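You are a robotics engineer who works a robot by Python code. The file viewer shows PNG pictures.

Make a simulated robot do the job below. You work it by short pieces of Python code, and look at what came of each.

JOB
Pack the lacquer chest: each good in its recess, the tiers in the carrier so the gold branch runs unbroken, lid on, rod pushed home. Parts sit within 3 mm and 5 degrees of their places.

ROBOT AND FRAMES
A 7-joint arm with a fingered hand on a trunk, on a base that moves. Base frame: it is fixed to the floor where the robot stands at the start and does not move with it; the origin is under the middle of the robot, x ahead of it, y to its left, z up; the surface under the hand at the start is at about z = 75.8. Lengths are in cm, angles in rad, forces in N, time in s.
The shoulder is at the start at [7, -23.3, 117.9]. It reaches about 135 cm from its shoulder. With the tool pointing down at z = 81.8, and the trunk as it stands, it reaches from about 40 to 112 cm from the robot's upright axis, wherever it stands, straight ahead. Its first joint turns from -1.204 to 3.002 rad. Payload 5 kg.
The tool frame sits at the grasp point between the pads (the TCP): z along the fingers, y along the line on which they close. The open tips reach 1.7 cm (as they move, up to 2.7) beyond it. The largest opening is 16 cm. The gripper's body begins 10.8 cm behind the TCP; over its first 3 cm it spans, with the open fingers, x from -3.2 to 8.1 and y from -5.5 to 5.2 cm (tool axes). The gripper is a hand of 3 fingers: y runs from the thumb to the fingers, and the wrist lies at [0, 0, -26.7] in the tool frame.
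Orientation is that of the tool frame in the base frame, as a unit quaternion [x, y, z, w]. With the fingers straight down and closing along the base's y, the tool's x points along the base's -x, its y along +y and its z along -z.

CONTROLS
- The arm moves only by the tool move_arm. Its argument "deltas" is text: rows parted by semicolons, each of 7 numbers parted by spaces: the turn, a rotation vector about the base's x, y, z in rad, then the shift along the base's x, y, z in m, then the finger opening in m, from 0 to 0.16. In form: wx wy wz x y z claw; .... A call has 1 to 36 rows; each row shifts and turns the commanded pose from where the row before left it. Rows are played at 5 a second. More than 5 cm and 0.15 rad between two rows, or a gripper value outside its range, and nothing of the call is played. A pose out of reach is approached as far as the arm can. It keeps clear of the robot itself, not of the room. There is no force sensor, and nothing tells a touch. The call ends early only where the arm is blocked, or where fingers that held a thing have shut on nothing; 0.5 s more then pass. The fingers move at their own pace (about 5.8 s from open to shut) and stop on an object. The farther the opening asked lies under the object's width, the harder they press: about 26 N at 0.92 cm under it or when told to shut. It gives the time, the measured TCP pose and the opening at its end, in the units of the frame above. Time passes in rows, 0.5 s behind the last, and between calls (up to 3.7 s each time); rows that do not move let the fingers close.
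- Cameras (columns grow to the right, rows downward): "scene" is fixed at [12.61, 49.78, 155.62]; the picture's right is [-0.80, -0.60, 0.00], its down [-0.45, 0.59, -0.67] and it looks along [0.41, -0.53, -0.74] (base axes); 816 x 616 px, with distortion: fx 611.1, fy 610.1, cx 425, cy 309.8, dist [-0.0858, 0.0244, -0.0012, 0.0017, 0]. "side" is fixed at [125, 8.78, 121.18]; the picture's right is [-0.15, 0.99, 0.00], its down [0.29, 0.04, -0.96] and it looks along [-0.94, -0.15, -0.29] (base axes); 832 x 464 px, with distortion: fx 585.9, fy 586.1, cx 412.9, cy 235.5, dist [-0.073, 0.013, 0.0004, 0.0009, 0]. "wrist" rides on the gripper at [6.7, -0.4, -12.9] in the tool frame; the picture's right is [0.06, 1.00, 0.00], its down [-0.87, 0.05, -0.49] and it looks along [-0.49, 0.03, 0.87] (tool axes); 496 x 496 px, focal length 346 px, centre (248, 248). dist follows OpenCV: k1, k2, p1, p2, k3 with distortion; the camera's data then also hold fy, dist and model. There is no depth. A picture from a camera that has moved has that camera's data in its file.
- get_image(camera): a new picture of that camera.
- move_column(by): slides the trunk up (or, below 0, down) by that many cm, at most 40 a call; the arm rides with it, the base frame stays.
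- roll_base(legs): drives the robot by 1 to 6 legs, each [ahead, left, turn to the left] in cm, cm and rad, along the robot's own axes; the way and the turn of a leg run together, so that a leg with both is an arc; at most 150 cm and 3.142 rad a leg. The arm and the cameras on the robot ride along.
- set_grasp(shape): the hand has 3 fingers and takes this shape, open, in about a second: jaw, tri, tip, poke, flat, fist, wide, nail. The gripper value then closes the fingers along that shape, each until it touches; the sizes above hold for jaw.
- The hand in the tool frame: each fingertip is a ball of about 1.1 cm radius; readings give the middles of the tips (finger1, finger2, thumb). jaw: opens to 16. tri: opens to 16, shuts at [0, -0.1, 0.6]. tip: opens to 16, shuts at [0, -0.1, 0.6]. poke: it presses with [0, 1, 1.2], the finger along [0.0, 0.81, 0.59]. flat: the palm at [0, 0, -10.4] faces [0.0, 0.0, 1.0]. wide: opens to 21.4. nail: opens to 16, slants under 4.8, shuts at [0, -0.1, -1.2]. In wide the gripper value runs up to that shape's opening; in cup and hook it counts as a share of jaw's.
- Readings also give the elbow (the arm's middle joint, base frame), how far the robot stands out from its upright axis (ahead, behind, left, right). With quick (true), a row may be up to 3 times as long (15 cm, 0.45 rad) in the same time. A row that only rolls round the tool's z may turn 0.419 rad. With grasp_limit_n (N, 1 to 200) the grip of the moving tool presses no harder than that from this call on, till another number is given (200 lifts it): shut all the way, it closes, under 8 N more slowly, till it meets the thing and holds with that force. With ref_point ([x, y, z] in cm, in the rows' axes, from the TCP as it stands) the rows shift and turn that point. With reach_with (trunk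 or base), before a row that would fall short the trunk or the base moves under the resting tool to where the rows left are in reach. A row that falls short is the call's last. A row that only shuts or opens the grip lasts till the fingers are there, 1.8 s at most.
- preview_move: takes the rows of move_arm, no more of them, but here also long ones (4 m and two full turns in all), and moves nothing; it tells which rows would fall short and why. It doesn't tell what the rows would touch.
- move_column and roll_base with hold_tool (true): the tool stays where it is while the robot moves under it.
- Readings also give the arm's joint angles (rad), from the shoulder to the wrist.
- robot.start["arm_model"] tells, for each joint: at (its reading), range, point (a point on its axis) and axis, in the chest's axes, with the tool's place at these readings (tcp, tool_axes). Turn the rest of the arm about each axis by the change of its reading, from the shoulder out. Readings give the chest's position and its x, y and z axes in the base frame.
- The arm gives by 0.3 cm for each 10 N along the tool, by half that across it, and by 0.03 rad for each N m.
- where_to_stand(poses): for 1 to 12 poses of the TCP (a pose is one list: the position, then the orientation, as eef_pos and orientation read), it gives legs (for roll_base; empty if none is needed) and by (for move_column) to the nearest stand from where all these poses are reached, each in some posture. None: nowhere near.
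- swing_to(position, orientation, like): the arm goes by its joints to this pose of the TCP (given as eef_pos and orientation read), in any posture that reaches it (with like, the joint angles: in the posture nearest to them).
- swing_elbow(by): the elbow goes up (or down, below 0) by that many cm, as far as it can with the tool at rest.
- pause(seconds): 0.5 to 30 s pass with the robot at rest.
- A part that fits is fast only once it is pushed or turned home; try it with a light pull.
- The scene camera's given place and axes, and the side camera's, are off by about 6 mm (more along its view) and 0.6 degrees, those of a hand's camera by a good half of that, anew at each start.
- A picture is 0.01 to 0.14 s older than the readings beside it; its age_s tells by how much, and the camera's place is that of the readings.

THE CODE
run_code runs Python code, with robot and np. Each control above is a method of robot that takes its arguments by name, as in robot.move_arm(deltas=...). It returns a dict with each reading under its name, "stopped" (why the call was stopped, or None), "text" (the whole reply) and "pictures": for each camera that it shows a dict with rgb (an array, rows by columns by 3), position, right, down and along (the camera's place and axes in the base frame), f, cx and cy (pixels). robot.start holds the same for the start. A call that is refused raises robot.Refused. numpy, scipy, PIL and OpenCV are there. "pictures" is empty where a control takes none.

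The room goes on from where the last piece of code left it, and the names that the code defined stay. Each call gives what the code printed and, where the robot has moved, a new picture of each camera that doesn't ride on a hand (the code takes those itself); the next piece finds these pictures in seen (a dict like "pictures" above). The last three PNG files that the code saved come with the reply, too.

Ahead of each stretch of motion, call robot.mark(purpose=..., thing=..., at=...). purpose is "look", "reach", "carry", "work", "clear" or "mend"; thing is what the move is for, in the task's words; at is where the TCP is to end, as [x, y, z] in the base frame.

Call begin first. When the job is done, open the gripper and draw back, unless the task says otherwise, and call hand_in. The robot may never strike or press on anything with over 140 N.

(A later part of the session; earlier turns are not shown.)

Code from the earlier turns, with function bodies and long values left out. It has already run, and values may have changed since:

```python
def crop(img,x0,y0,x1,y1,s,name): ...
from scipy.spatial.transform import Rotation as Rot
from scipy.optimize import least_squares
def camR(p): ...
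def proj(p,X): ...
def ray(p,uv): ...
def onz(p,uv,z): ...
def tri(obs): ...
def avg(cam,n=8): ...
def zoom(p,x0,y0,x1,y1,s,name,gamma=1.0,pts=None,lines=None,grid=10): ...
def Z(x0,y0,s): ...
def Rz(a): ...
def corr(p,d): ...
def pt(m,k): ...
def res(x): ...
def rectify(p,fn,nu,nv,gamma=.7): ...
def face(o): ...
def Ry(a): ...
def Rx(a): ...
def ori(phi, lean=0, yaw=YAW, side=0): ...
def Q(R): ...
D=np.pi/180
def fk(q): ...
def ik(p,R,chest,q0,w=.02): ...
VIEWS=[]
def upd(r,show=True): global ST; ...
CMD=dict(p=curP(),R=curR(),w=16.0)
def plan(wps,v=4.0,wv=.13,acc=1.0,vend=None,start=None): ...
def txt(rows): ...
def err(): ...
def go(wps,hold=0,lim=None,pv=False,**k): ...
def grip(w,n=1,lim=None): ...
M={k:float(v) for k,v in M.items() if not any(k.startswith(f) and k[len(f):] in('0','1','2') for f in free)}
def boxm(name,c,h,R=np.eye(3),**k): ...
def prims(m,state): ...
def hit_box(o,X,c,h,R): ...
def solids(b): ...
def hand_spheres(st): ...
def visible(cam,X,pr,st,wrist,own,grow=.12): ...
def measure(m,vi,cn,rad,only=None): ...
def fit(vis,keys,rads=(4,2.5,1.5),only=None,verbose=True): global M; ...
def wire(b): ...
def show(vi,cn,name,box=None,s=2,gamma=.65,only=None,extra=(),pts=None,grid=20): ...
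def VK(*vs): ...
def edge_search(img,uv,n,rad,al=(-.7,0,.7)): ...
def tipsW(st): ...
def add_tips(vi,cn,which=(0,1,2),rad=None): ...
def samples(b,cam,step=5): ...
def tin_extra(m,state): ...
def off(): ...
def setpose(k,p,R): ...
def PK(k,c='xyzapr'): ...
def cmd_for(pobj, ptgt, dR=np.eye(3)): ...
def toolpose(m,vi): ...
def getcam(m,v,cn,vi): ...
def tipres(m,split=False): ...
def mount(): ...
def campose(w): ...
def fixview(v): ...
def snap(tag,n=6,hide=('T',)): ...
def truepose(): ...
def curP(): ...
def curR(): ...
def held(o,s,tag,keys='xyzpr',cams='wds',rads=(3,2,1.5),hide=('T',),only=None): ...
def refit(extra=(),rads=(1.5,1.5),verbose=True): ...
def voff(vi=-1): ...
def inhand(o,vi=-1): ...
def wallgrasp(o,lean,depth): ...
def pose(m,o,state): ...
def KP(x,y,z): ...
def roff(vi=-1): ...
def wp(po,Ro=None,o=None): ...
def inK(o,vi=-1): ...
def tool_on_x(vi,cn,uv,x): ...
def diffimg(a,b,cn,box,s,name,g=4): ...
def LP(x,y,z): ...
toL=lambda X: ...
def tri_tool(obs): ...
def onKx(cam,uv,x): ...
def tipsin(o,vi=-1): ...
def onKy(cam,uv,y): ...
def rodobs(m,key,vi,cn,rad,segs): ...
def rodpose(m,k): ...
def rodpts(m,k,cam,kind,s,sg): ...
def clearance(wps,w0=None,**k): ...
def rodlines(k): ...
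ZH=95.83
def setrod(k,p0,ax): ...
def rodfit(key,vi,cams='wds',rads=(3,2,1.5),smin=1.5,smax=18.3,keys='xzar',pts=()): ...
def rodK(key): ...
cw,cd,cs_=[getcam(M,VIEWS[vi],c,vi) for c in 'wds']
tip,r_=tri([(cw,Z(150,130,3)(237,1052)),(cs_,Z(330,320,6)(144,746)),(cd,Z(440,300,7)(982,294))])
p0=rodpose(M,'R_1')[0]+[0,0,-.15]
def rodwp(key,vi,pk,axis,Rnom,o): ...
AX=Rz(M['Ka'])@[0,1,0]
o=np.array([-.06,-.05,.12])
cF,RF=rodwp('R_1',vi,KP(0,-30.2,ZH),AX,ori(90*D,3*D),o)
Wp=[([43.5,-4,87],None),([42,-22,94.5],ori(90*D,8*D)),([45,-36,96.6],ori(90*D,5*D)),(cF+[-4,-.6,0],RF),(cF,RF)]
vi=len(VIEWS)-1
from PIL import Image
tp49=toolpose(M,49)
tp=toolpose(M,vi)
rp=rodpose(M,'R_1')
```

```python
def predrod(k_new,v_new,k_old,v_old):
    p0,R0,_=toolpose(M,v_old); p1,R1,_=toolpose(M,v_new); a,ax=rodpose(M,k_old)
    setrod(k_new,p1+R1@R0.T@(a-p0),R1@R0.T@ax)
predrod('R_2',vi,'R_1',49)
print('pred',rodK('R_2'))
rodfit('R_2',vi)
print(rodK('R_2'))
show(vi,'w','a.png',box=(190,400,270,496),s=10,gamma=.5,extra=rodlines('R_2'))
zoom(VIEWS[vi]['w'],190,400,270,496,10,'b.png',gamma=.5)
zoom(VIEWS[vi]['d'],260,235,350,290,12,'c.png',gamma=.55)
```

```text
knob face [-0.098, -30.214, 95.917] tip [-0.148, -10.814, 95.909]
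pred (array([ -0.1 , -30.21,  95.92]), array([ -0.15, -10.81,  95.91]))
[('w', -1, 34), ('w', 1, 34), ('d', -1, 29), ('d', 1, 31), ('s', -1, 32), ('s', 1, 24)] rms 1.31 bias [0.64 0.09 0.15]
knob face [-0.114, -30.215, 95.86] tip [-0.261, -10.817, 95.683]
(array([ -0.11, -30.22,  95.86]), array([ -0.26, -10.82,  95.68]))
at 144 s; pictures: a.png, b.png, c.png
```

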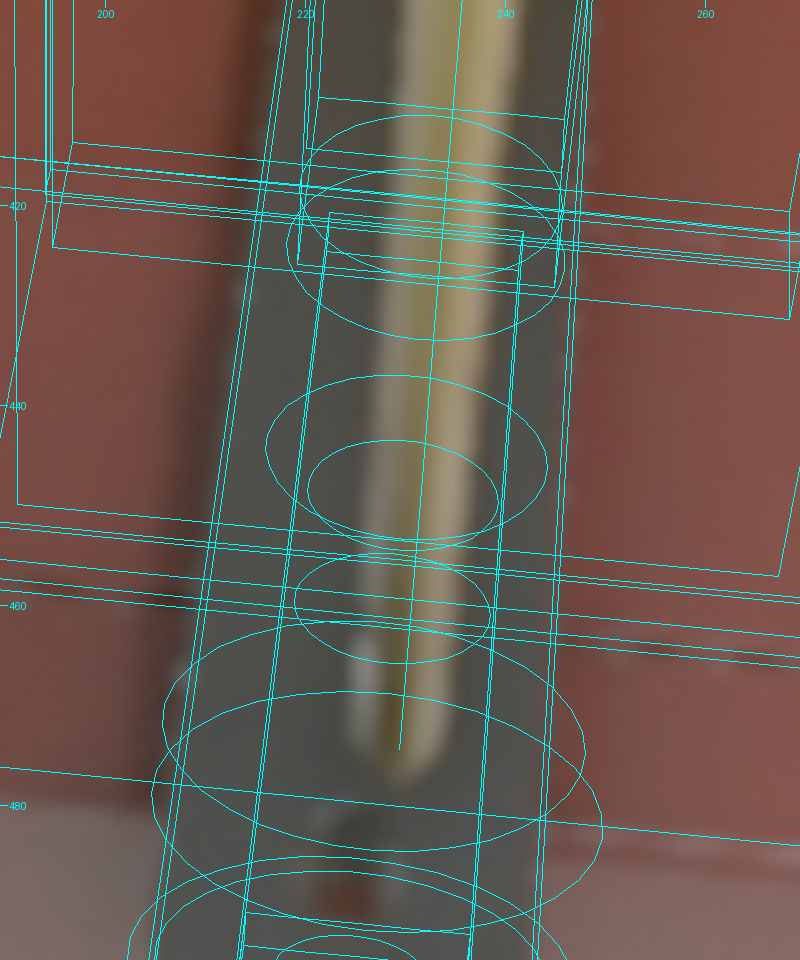

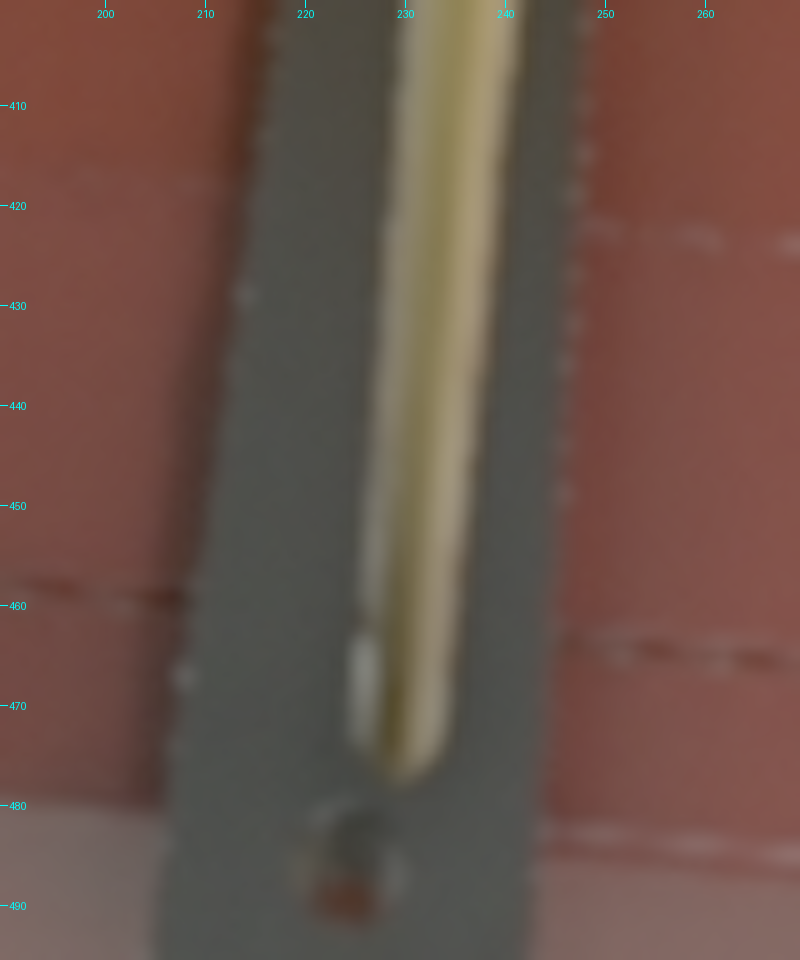

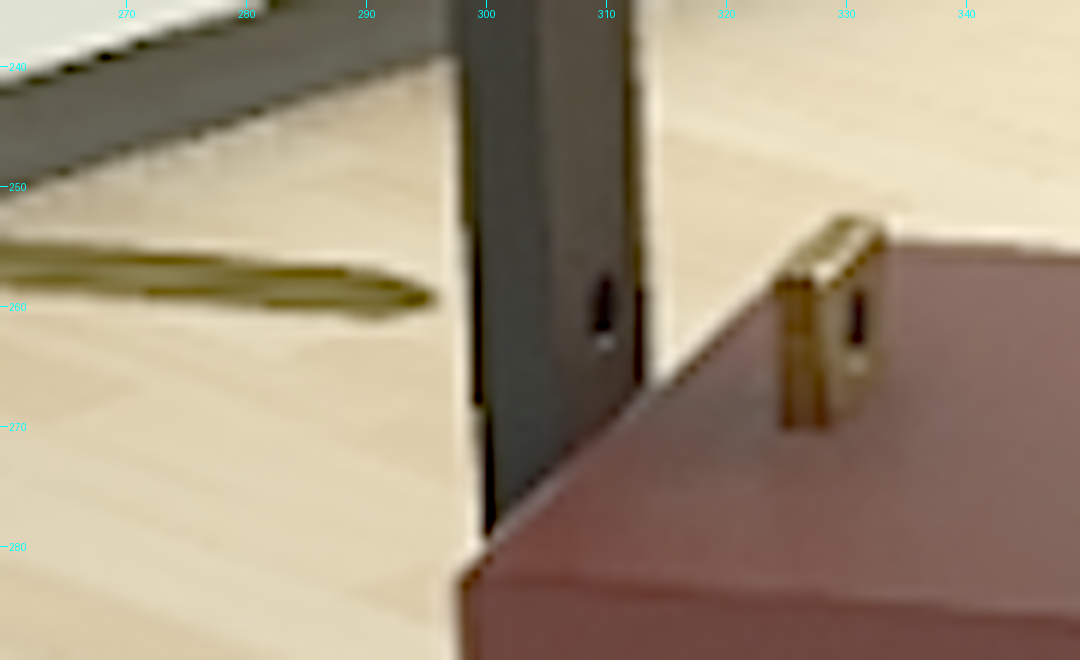

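```python
import inspect
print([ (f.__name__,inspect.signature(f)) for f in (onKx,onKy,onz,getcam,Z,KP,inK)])
cw=getcam(M,VIEWS[vi],'w',vi); cd=getcam(M,VIEWS[vi],'d',vi); cs=getcam(M,VIEWS[vi],'s',vi)
print(type(cw), cw.keys() if isinstance(cw,dict) else '')
K0=KP(0,0,0); KR=np.c_[KP(1,0,0)-K0,KP(0,1,0)-K0,KP(0,0,1)-K0]
def toK(p): return KR.T@(np.array(p)-K0)
zw=Z(190,400,10); zd=Z(260,235,12)
print(zw(343,860),zd(436,298))
t=tri([(cw,zw(395,785)),(cd,zd(438,298))]); print(t)
np.set_printoptions(precision=3,suppress=True)
try: print('tip',toK(t))
except: print('tip',toK(t[0]))
print('hole outer',onKy(cw,zw(345,862),-9.77))
print('hole inner (side)',onKx(cd,zd(603,310),0), onKx(cd,zd(857,326),0))
print('post edges',onKy(cw,zw(160,862),-9.77),onKy(cw,zw(537,862),-9.77))
```

```text
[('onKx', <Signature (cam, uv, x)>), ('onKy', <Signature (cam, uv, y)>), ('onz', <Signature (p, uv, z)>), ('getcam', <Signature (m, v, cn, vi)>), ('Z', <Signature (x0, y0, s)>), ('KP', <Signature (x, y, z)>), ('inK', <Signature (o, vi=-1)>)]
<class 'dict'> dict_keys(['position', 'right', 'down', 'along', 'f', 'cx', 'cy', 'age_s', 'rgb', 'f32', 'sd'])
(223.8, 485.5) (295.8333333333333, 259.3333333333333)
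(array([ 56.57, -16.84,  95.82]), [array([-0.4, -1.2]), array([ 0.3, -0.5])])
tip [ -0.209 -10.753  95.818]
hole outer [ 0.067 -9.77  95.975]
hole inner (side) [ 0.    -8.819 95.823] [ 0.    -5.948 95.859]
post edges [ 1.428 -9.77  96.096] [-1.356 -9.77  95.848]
at 144 s; pictures: none, as the robot has not moved
```

```python
print('tip side',onKx(cd,zd(438,298),-0.21))
rodfit('R_2',vi,cams='wd'); rodK('R_2')
zoom(VIEWS[vi]['d'],135,225,315,285,8,'a.png',gamma=.55)
zoom(VIEWS[vi]['w'],200,190,300,340,7,'b.png',gamma=.55)
zoom(VIEWS[vi]['s'],420,130,550,230,8,'c.png',gamma=.55)
```

```text
tip side [ -0.21  -10.802  95.739]
[('w', -1, 34), ('w', 1, 34), ('d', -1, 30), ('d', 1, 31)] rms 0.87 bias [0.638 0.102 0.   ]
knob face [-0.127, -30.216, 95.848] tip [-0.233, -10.817, 95.71]
at 144 s; pictures: a.png, b.png, c.png
```

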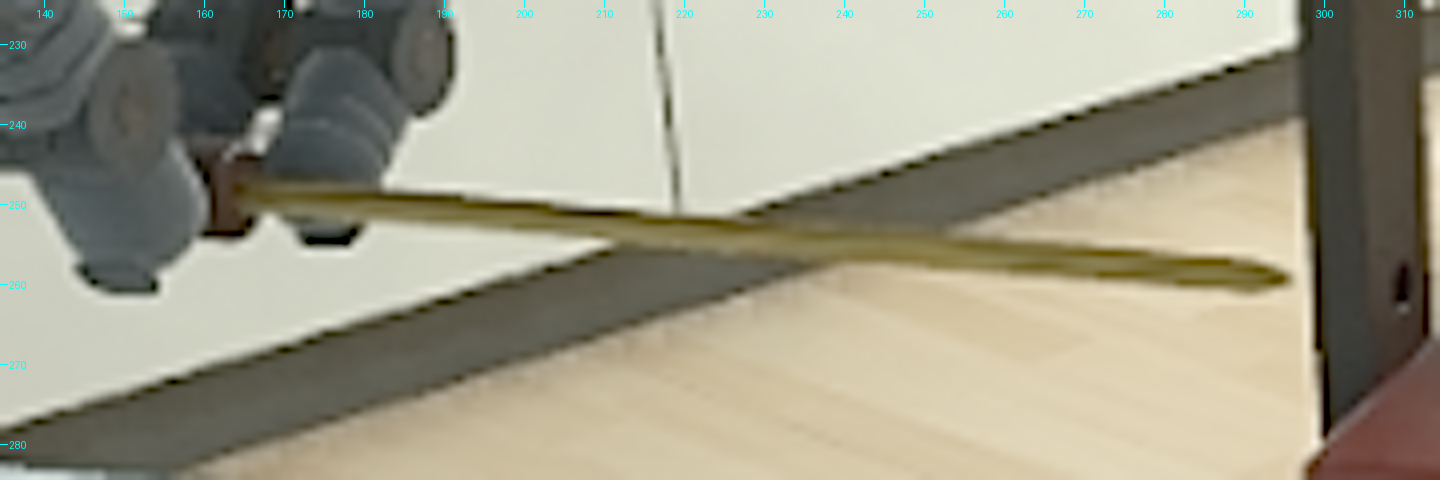

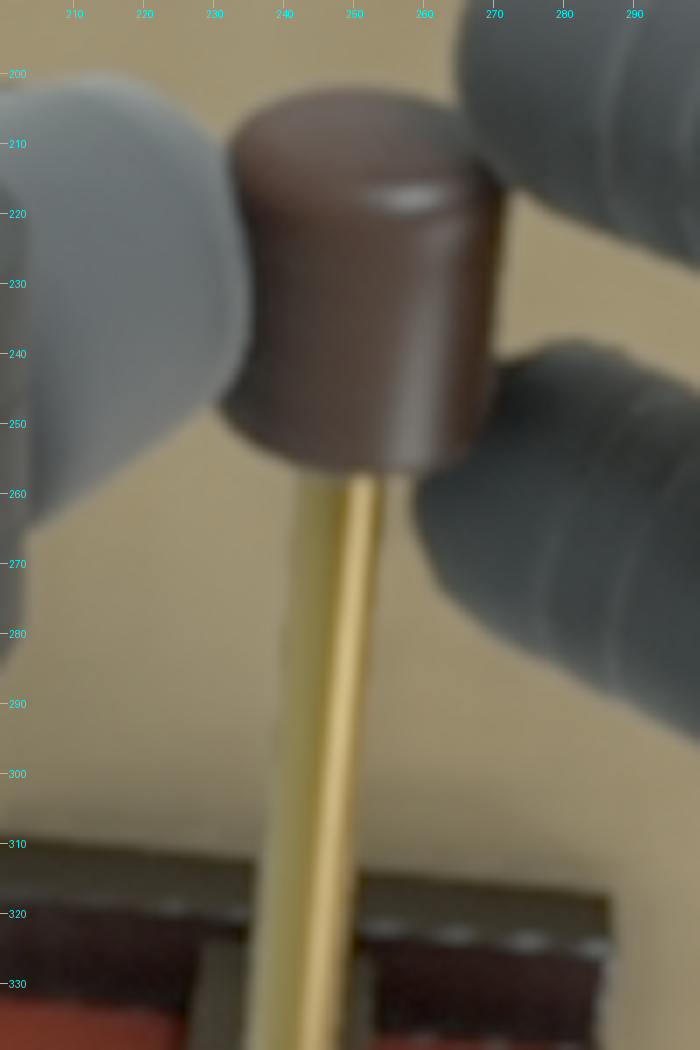

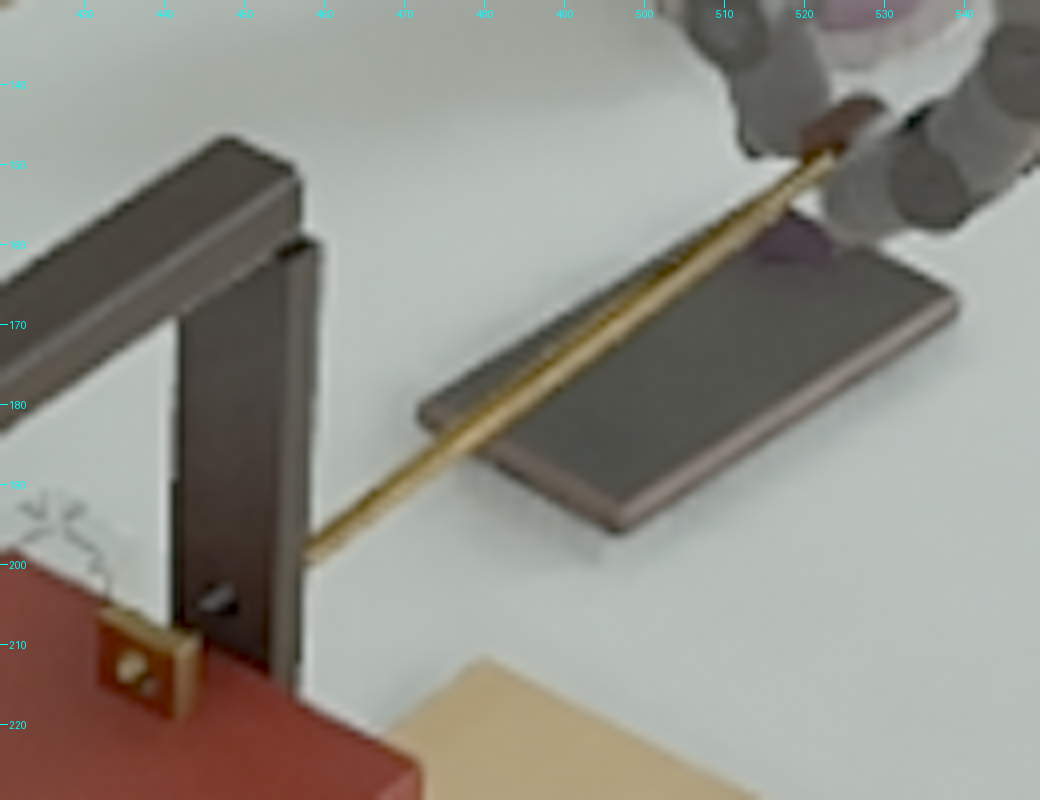

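```python
from scipy.spatial.transform import Rotation as Rot_
def rodrel(key,vi,knobK,tipK):
    a,ax=rodpose(M,key); p,R,_=toolpose(M,vi)
    A=KP(*knobK); bx=KP(*tipK)-A; bx/=np.linalg.norm(bx)
    dR=Rot_.from_rotvec(np.cross(ax,bx)).as_matrix()
    pn=A+dR@(p-a)
    print('shift K',KR.T@(pn-p),'rot mrad',np.cross(ax,bx)*1e3)
    return CMD['p']+(pn-p), dR@CMD['R']
setrod('R_2',KP(-0.125,-30.21,95.85),(KP(-0.22,-10.81,95.73)-KP(-0.125,-30.21,95.85))/19.4)
p1,R1=rodrel('R_2',vi,(0.03,-29.3,95.85),(0.05,-9.9,95.85))
robot.mark(purpose='work',thing='rod through the right post and the lid eyes',at=[float(x) for x in p1+AX*17.2])
r=go([(p1-AX*0.4,R1),(p1,R1)],v=.5,acc=.5,vend=.3)
v=snap('rod_mouth'); vi=len(VIEWS)-1
fit([(vi,'w')],VK(vi),rads=(3,2,1.5))
predrod('R_3',vi,'R_2',50); rodK('R_3')
rodfit('R_3',vi,cams='wd'); rodK('R_3')
zoom(VIEWS[vi]['w'],190,400,270,496,10,'b.png',gamma=.5)
zoom(VIEWS[vi]['d'],260,235,350,290,12,'c.png',gamma=.55)
```

```text
shift K [ 0.149  0.905 -0.006] rot mrad [ 6.175 -0.364 -5.928]
stopped None | t 145.3 pos [55.86, -36.36, 96.44] q [-0.687, 0.726, -0.014, 0.025] w 1.2 tips [[1.5, 1.58, 0.64], [-1.51, 1.55, 0.61], [-0.01, -1.67, 0.46]] 
  J [1.988, 0.862, -2.189, 1.848, -1.173, 0.136, -0.569] elbow [23.69, -63.8, 146.9] chest [-19.5, -0.57, 132.91]
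  meas-cmd [-0.102 -0.11   0.168] rot mrad [-5.301 -1.255 -0.068]
view 51 true-cmd [-0.102 -0.11   0.168] [-5.301 -1.255 -0.068]
[(51, 'w', 120, 0.27)]

knob face [0.066, -29.385, 95.926] tip [0.156, -9.986, 95.805]
[('w', -1, 34), ('w', 1, 34), ('d', -1, 31), ('d', 1, 30)] rms 0.59 bias [0.629 0.078 0.   ]
knob face [0.095, -29.384, 95.882] tip [0.158, -9.984, 95.723]
at 145 s; pictures: scene, side, b.png, c.png
```

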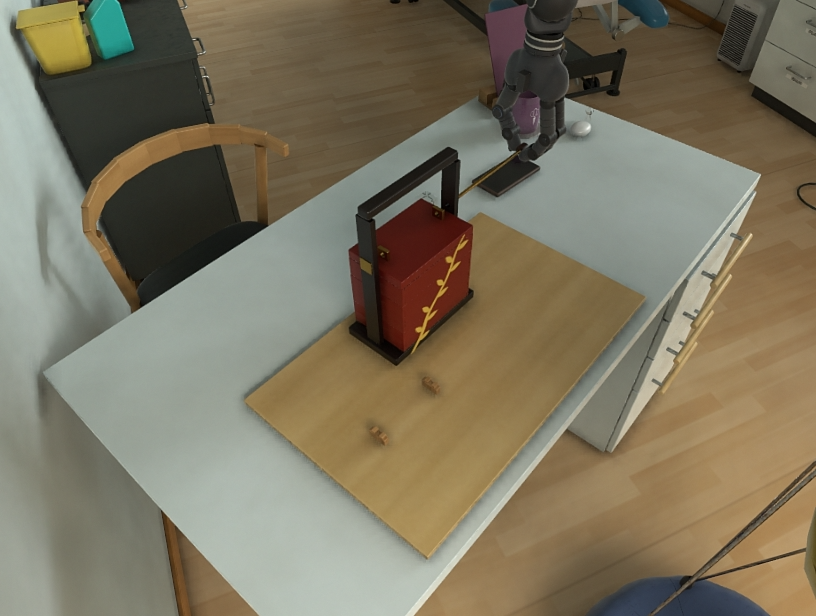

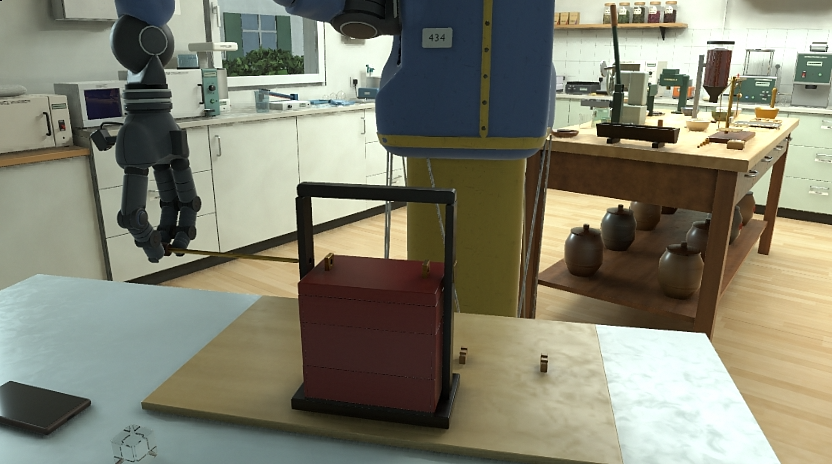

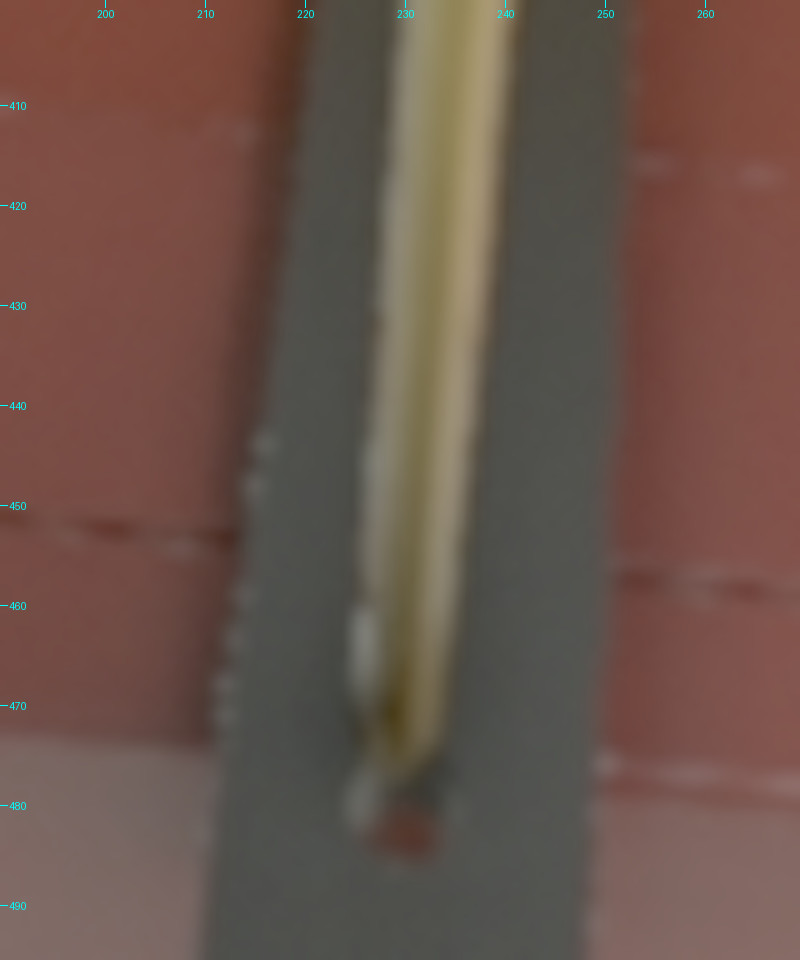

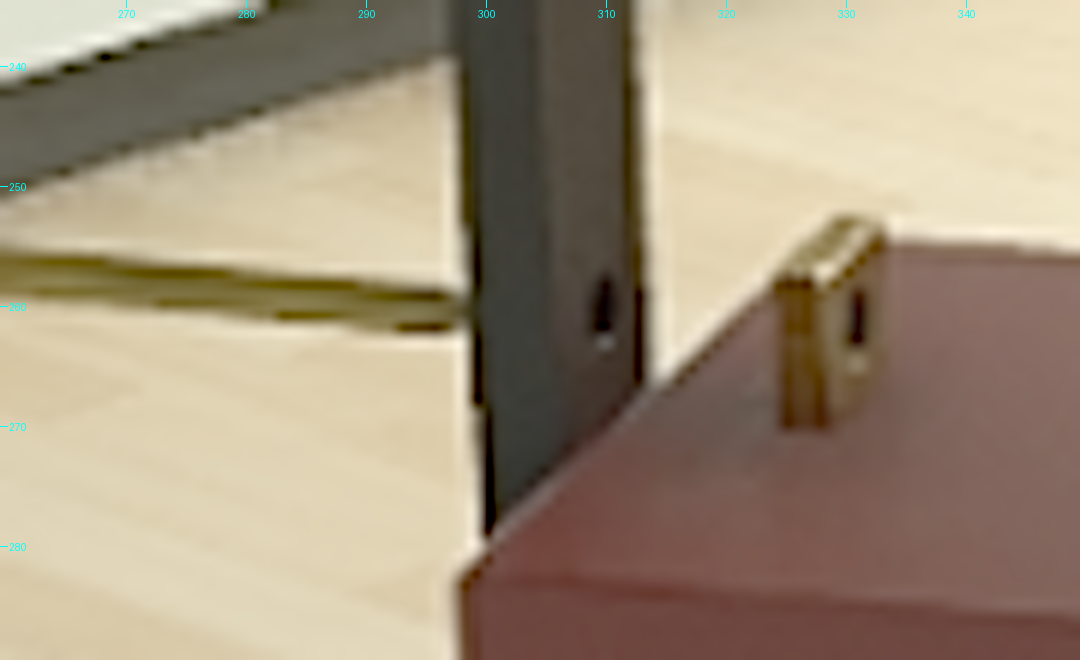

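```python
p1,R1=rodrel('R_3',vi,(0.04,-29.2,95.90),(0.06,-9.8,95.86))
r=go([(p1,R1),(p1+AX*2.7,R1)],v=.6,acc=.25,vend=.3)
vprev=vi
v=snap('rod_in1'); vi=len(VIEWS)-1
fit([(vi,'w')],VK(vi),rads=(3,2,1.5))
predrod('R_4',vi,'R_3',vprev); rodK('R_4')
rodfit('R_4',vi,cams='wd',smax=15); rodK('R_4')
zoom(VIEWS[vi]['w'],190,400,270,496,10,'b.png',gamma=.5)
zoom(VIEWS[vi]['d'],260,235,350,290,12,'c.png',gamma=.55)
zoom(VIEWS[vi]['s'],420,170,490,230,14,'a.png',gamma=.55)
```

```text
shift K [-0.053  0.179  0.012] rot mrad [ 6.133 -0.357  2.198]
stopped None | t 147.1 pos [55.83, -33.57, 96.59] q [-0.687, 0.726, -0.009, 0.029] w 1.19 tips [[1.5, 1.5, 0.54], [-1.51, 1.55, 0.61], [-0.01, -1.67, 0.46]] 
  J [1.983, 0.829, -2.178, 1.861, -1.159, 0.141, -0.524] elbow [24.9, -62.52, 147.17] chest [-19.44, -0.58, 132.8]
  meas-cmd [ 0.053 -0.188  0.213] rot mrad [-0.504 -2.417 -3.713]
view 52 true-cmd [ 0.053 -0.188  0.213] [-0.504 -2.417 -3.713]
[(52, 'w', 130, 0.3)]

knob face [-0.006, -26.49, 95.969] tip [0.044, -7.09, 96.038]
[('w', -1, 27), ('w', 1, 27), ('d', -1, 22), ('d', 1, 24)] rms 0.73 bias [0.587 0.181 0.   ]
knob face [0.014, -26.489, 95.956] tip [-0.003, -7.089, 95.95]
at 147 s; pictures: scene, side, b.png, c.png, a.png
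```

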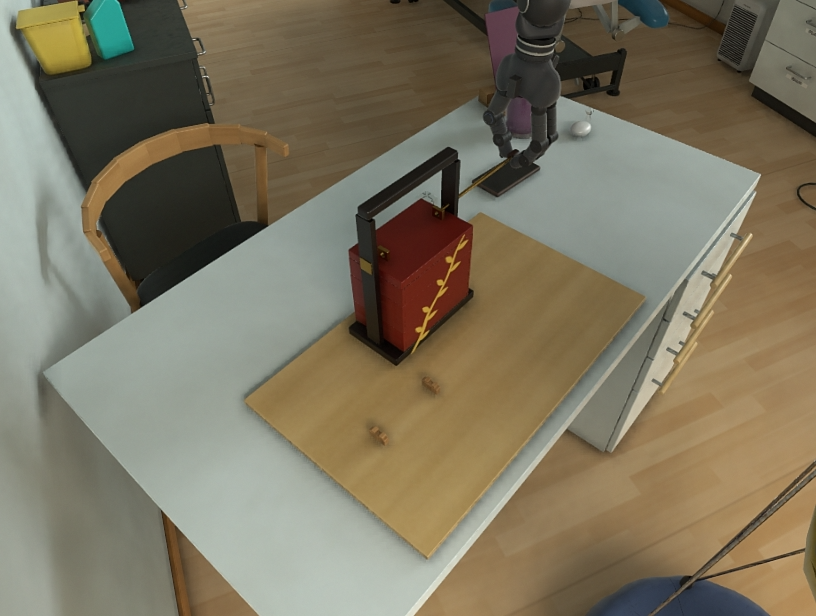

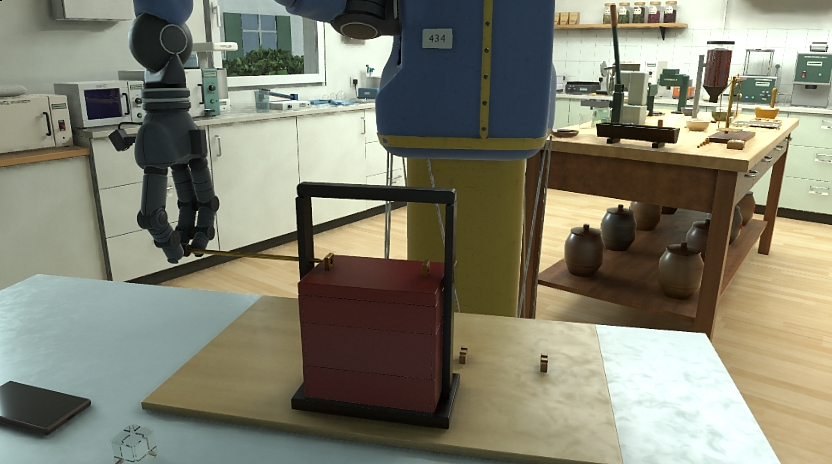

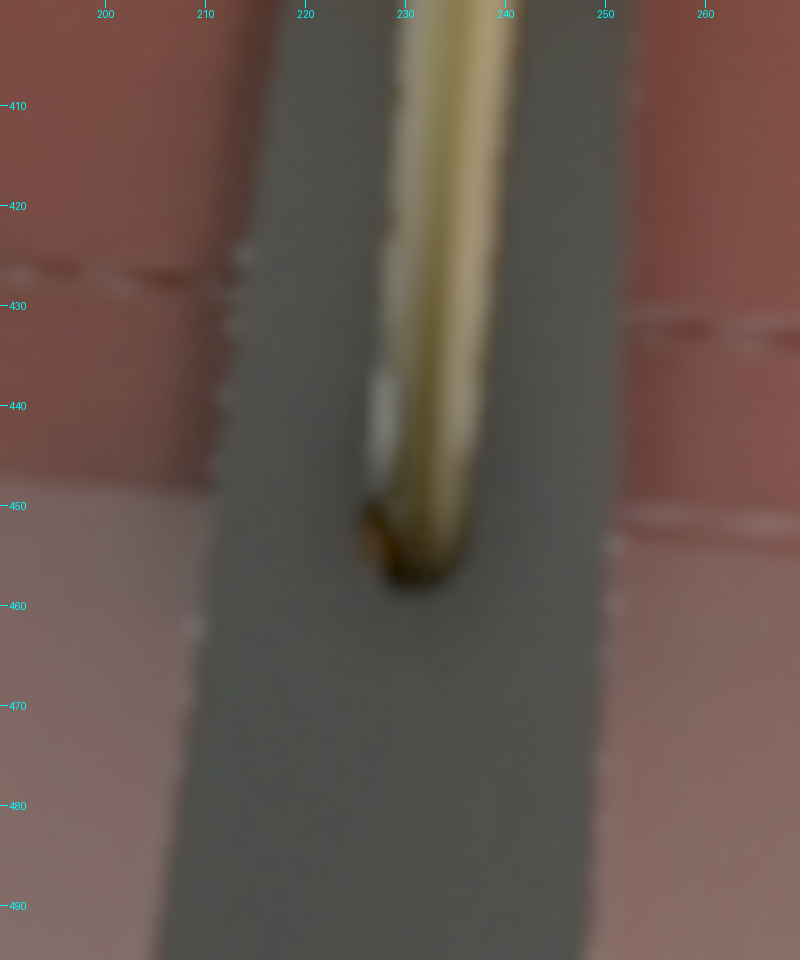

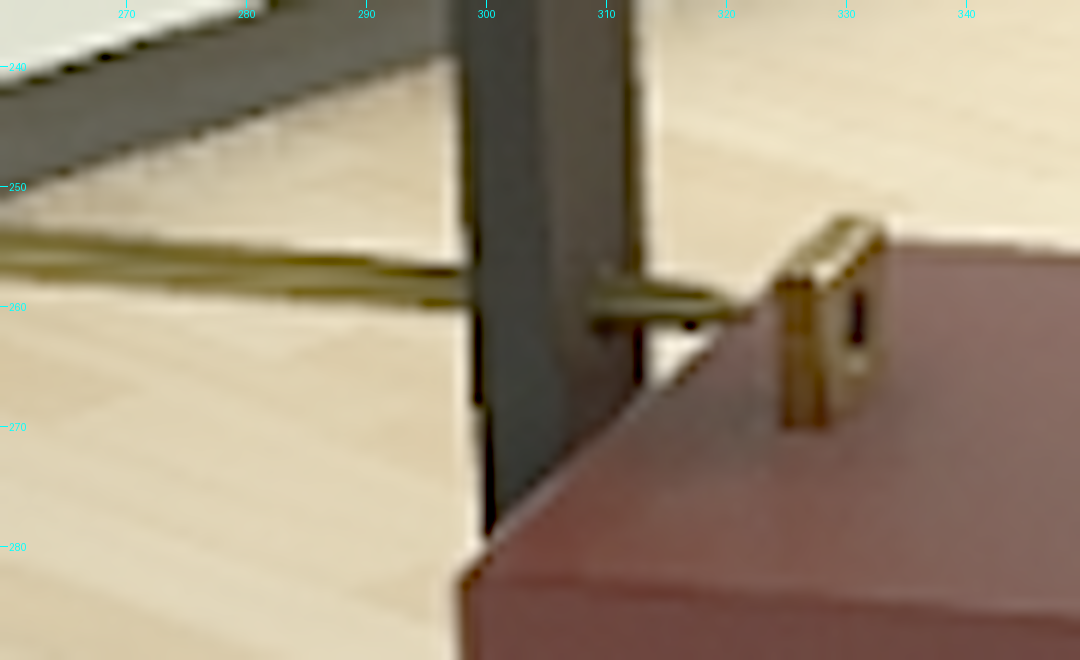

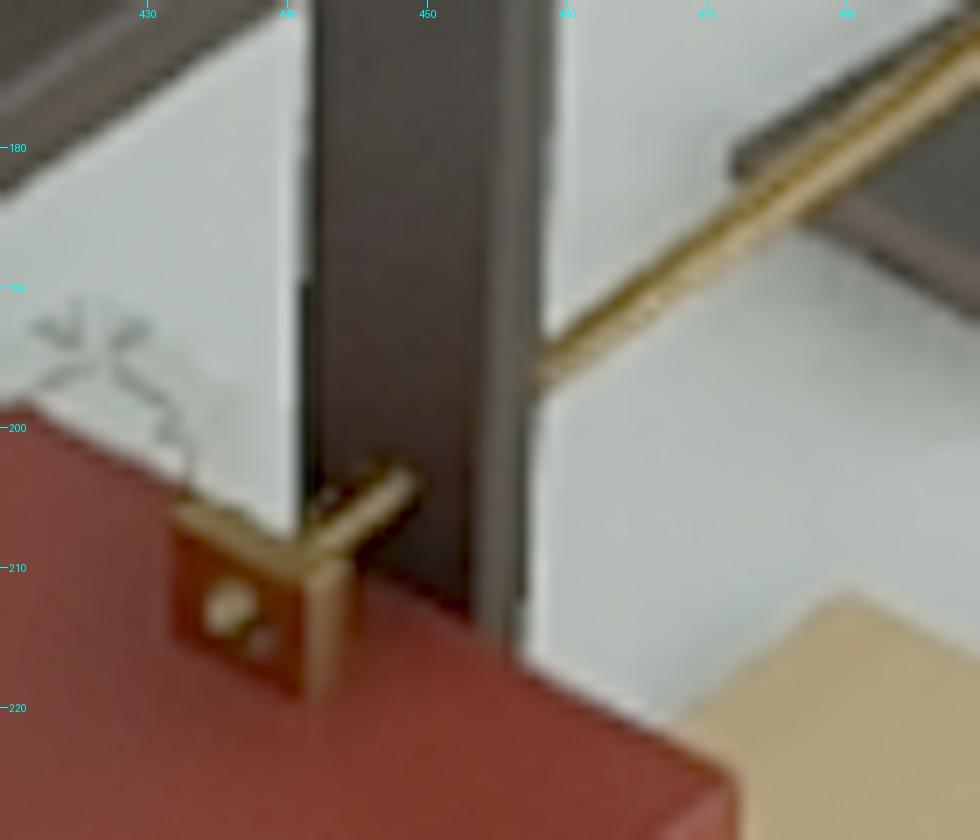

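```python
p1,R1=rodrel('R_4',vi,(0.03,-25.5,95.88),(0.03,-6.1,95.88))
r=go([(p1,R1),(p1+AX*11.3,R1)],v=1.1,acc=.2,vend=.3)
vprev=vi
v=snap('rod_in2'); vi=len(VIEWS)-1
fit([(vi,'w')],VK(vi),rads=(3,2,1.5))
predrod('R_5',vi,'R_4',vprev); rodK('R_5')
Image.fromarray(VIEWS[vi]['w']['rgb']).resize((992,992),Image.LANCZOS).save('w.png')
zoom(VIEWS[vi]['d'],240,215,470,305,6,'c.png',gamma=.55)
zoom(VIEWS[vi]['s'],350,150,510,280,7,'a.png',gamma=.55)
```

```text
shift K [ 0.016  0.988 -0.077] rot mrad [ 0.317 -0.018 -0.85 ]
stopped None | t 150.7 pos [56.66, -21.16, 96.45] q [-0.687, 0.726, -0.009, 0.029] w 1.2 tips [[1.5, 1.5, 0.54], [-1.51, 1.55, 0.61], [-0.01, -1.67, 0.46]] 
  J [1.934, 0.653, -2.112, 1.861, -1.145, 0.14, -0.339] elbow [31.46, -54.75, 147.61] chest [-19.35, -0.54, 132.77]
  meas-cmd [ 0.044 -0.035  0.129] rot mrad [-0.826 -1.282 -2.934]
view 53 true-cmd [ 0.044 -0.035  0.129] [-0.826 -1.282 -2.934]
[(53, 'w', 95, 0.5)]

knob face [0.066, -13.958, 95.766] tip [0.101, 5.442, 95.715]
at 151 s; pictures: scene, side, w.png, c.png, a.png
```

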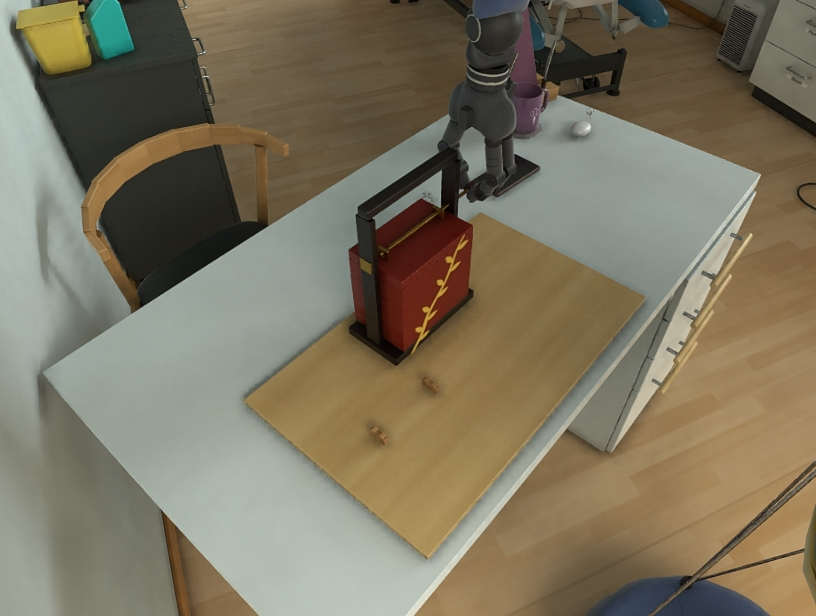

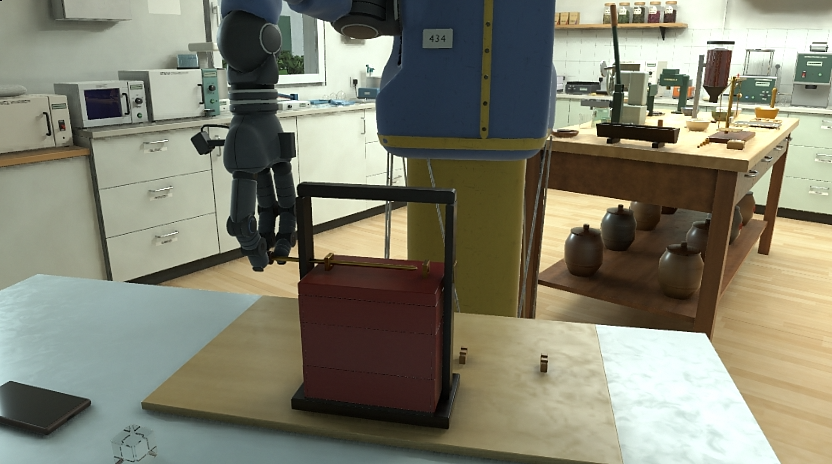

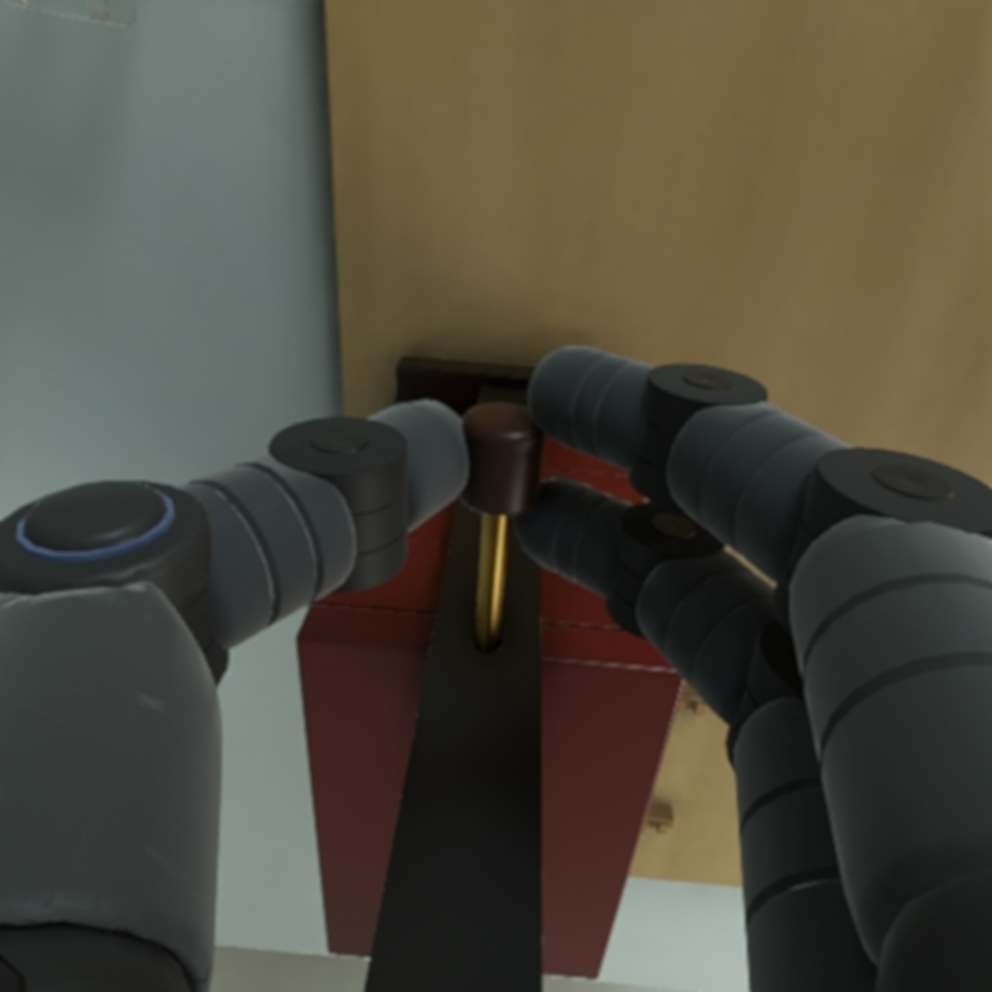

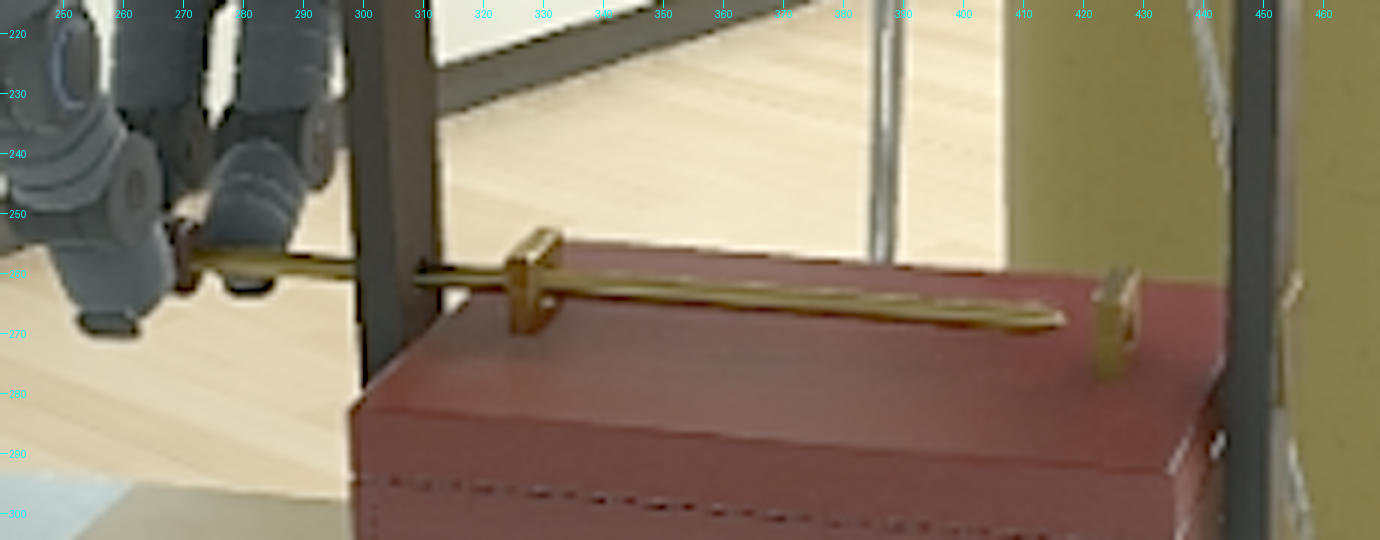

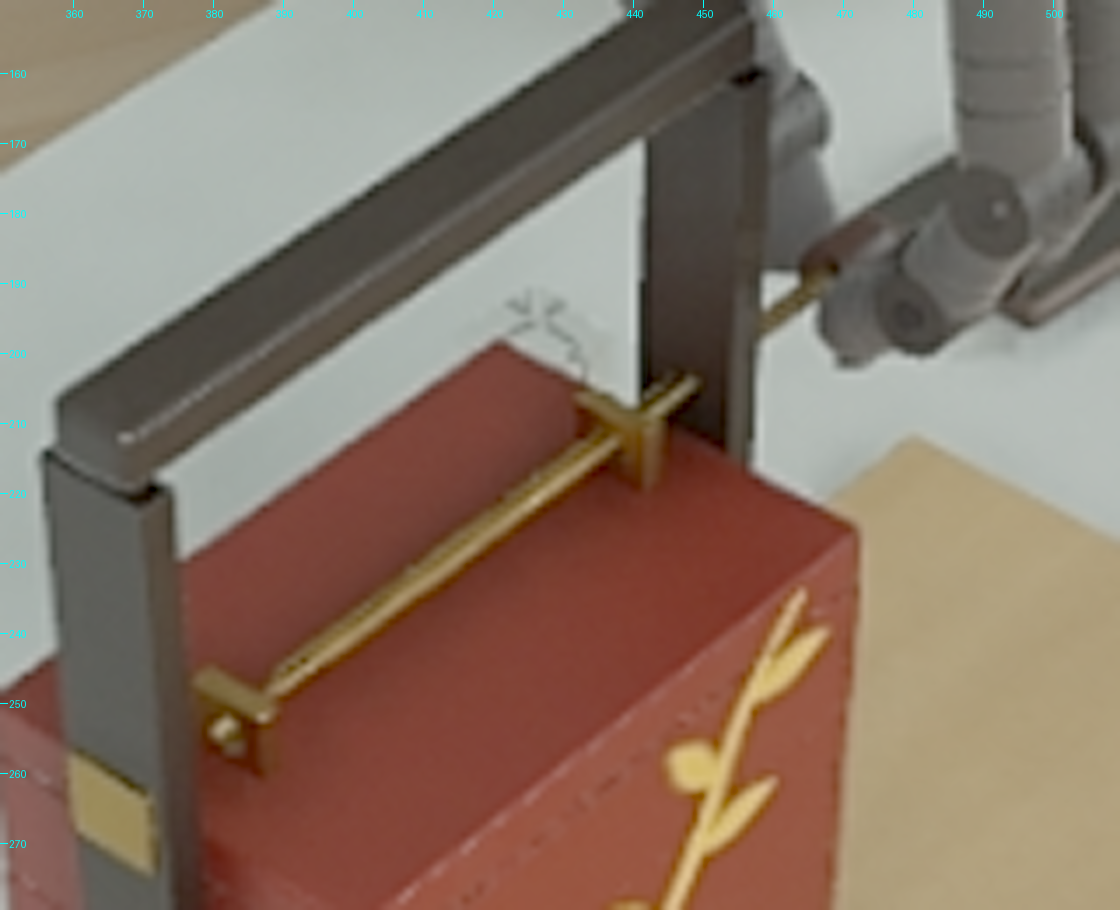

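```python
cw=getcam(M,VIEWS[vi],'w',vi); cd=getcam(M,VIEWS[vi],'d',vi); cs=getcam(M,VIEWS[vi],'s',vi)
zd=Z(240,215,6); zs=Z(350,150,7)
print('tip side',onKx(cd,zd(1068,320),0),'knob face',onKx(cd,zd(192,258),0),'eye2 hole',onKx(cd,zd(1130,325),0))
rodfit('R_5',vi,cams='ds',smin=9.5,smax=17.8); rodK('R_5')
for uv in [(227,737),(285,682),(450,557),(610,440),(690,380)]:
    print(uv,toK(onz(cs,zs(*uv),95.85)))
show(vi,'s','a.png',box=(365,195,455,270),s=12,gamma=.55,extra=rodlines('R_5'),only=('zzz',))
zoom(VIEWS[vi]['d'],215,100,335,290,5,'c.png',gamma=.55)
zoom(VIEWS[vi]['w'],210,240,290,340,9,'b.png',gamma=.45)
```

```text
tip side [ 0.     5.317 95.898] knob face [  0.    -14.137  95.813] eye2 hole [ 0.     6.616 95.889]
[('d', -1, 17), ('d', 1, 17), ('s', -1, 17), ('s', 1, 17)] rms 0.6 bias [ 0.    -1.364 -0.891]
knob face [0.06, -13.958, 95.63] tip [0.082, 5.442, 95.673]
(227, 737) [-0.212  6.737 95.85 ]
(285, 682) [ 0.037  4.664 95.85 ]
(450, 557) [ 0.077 -0.729 95.85 ]
(610, 440) [ 0.025 -6.177 95.85 ]
(690, 380) [ 0.036 -9.074 95.85 ]
at 151 s; pictures: a.png, c.png, b.png
```

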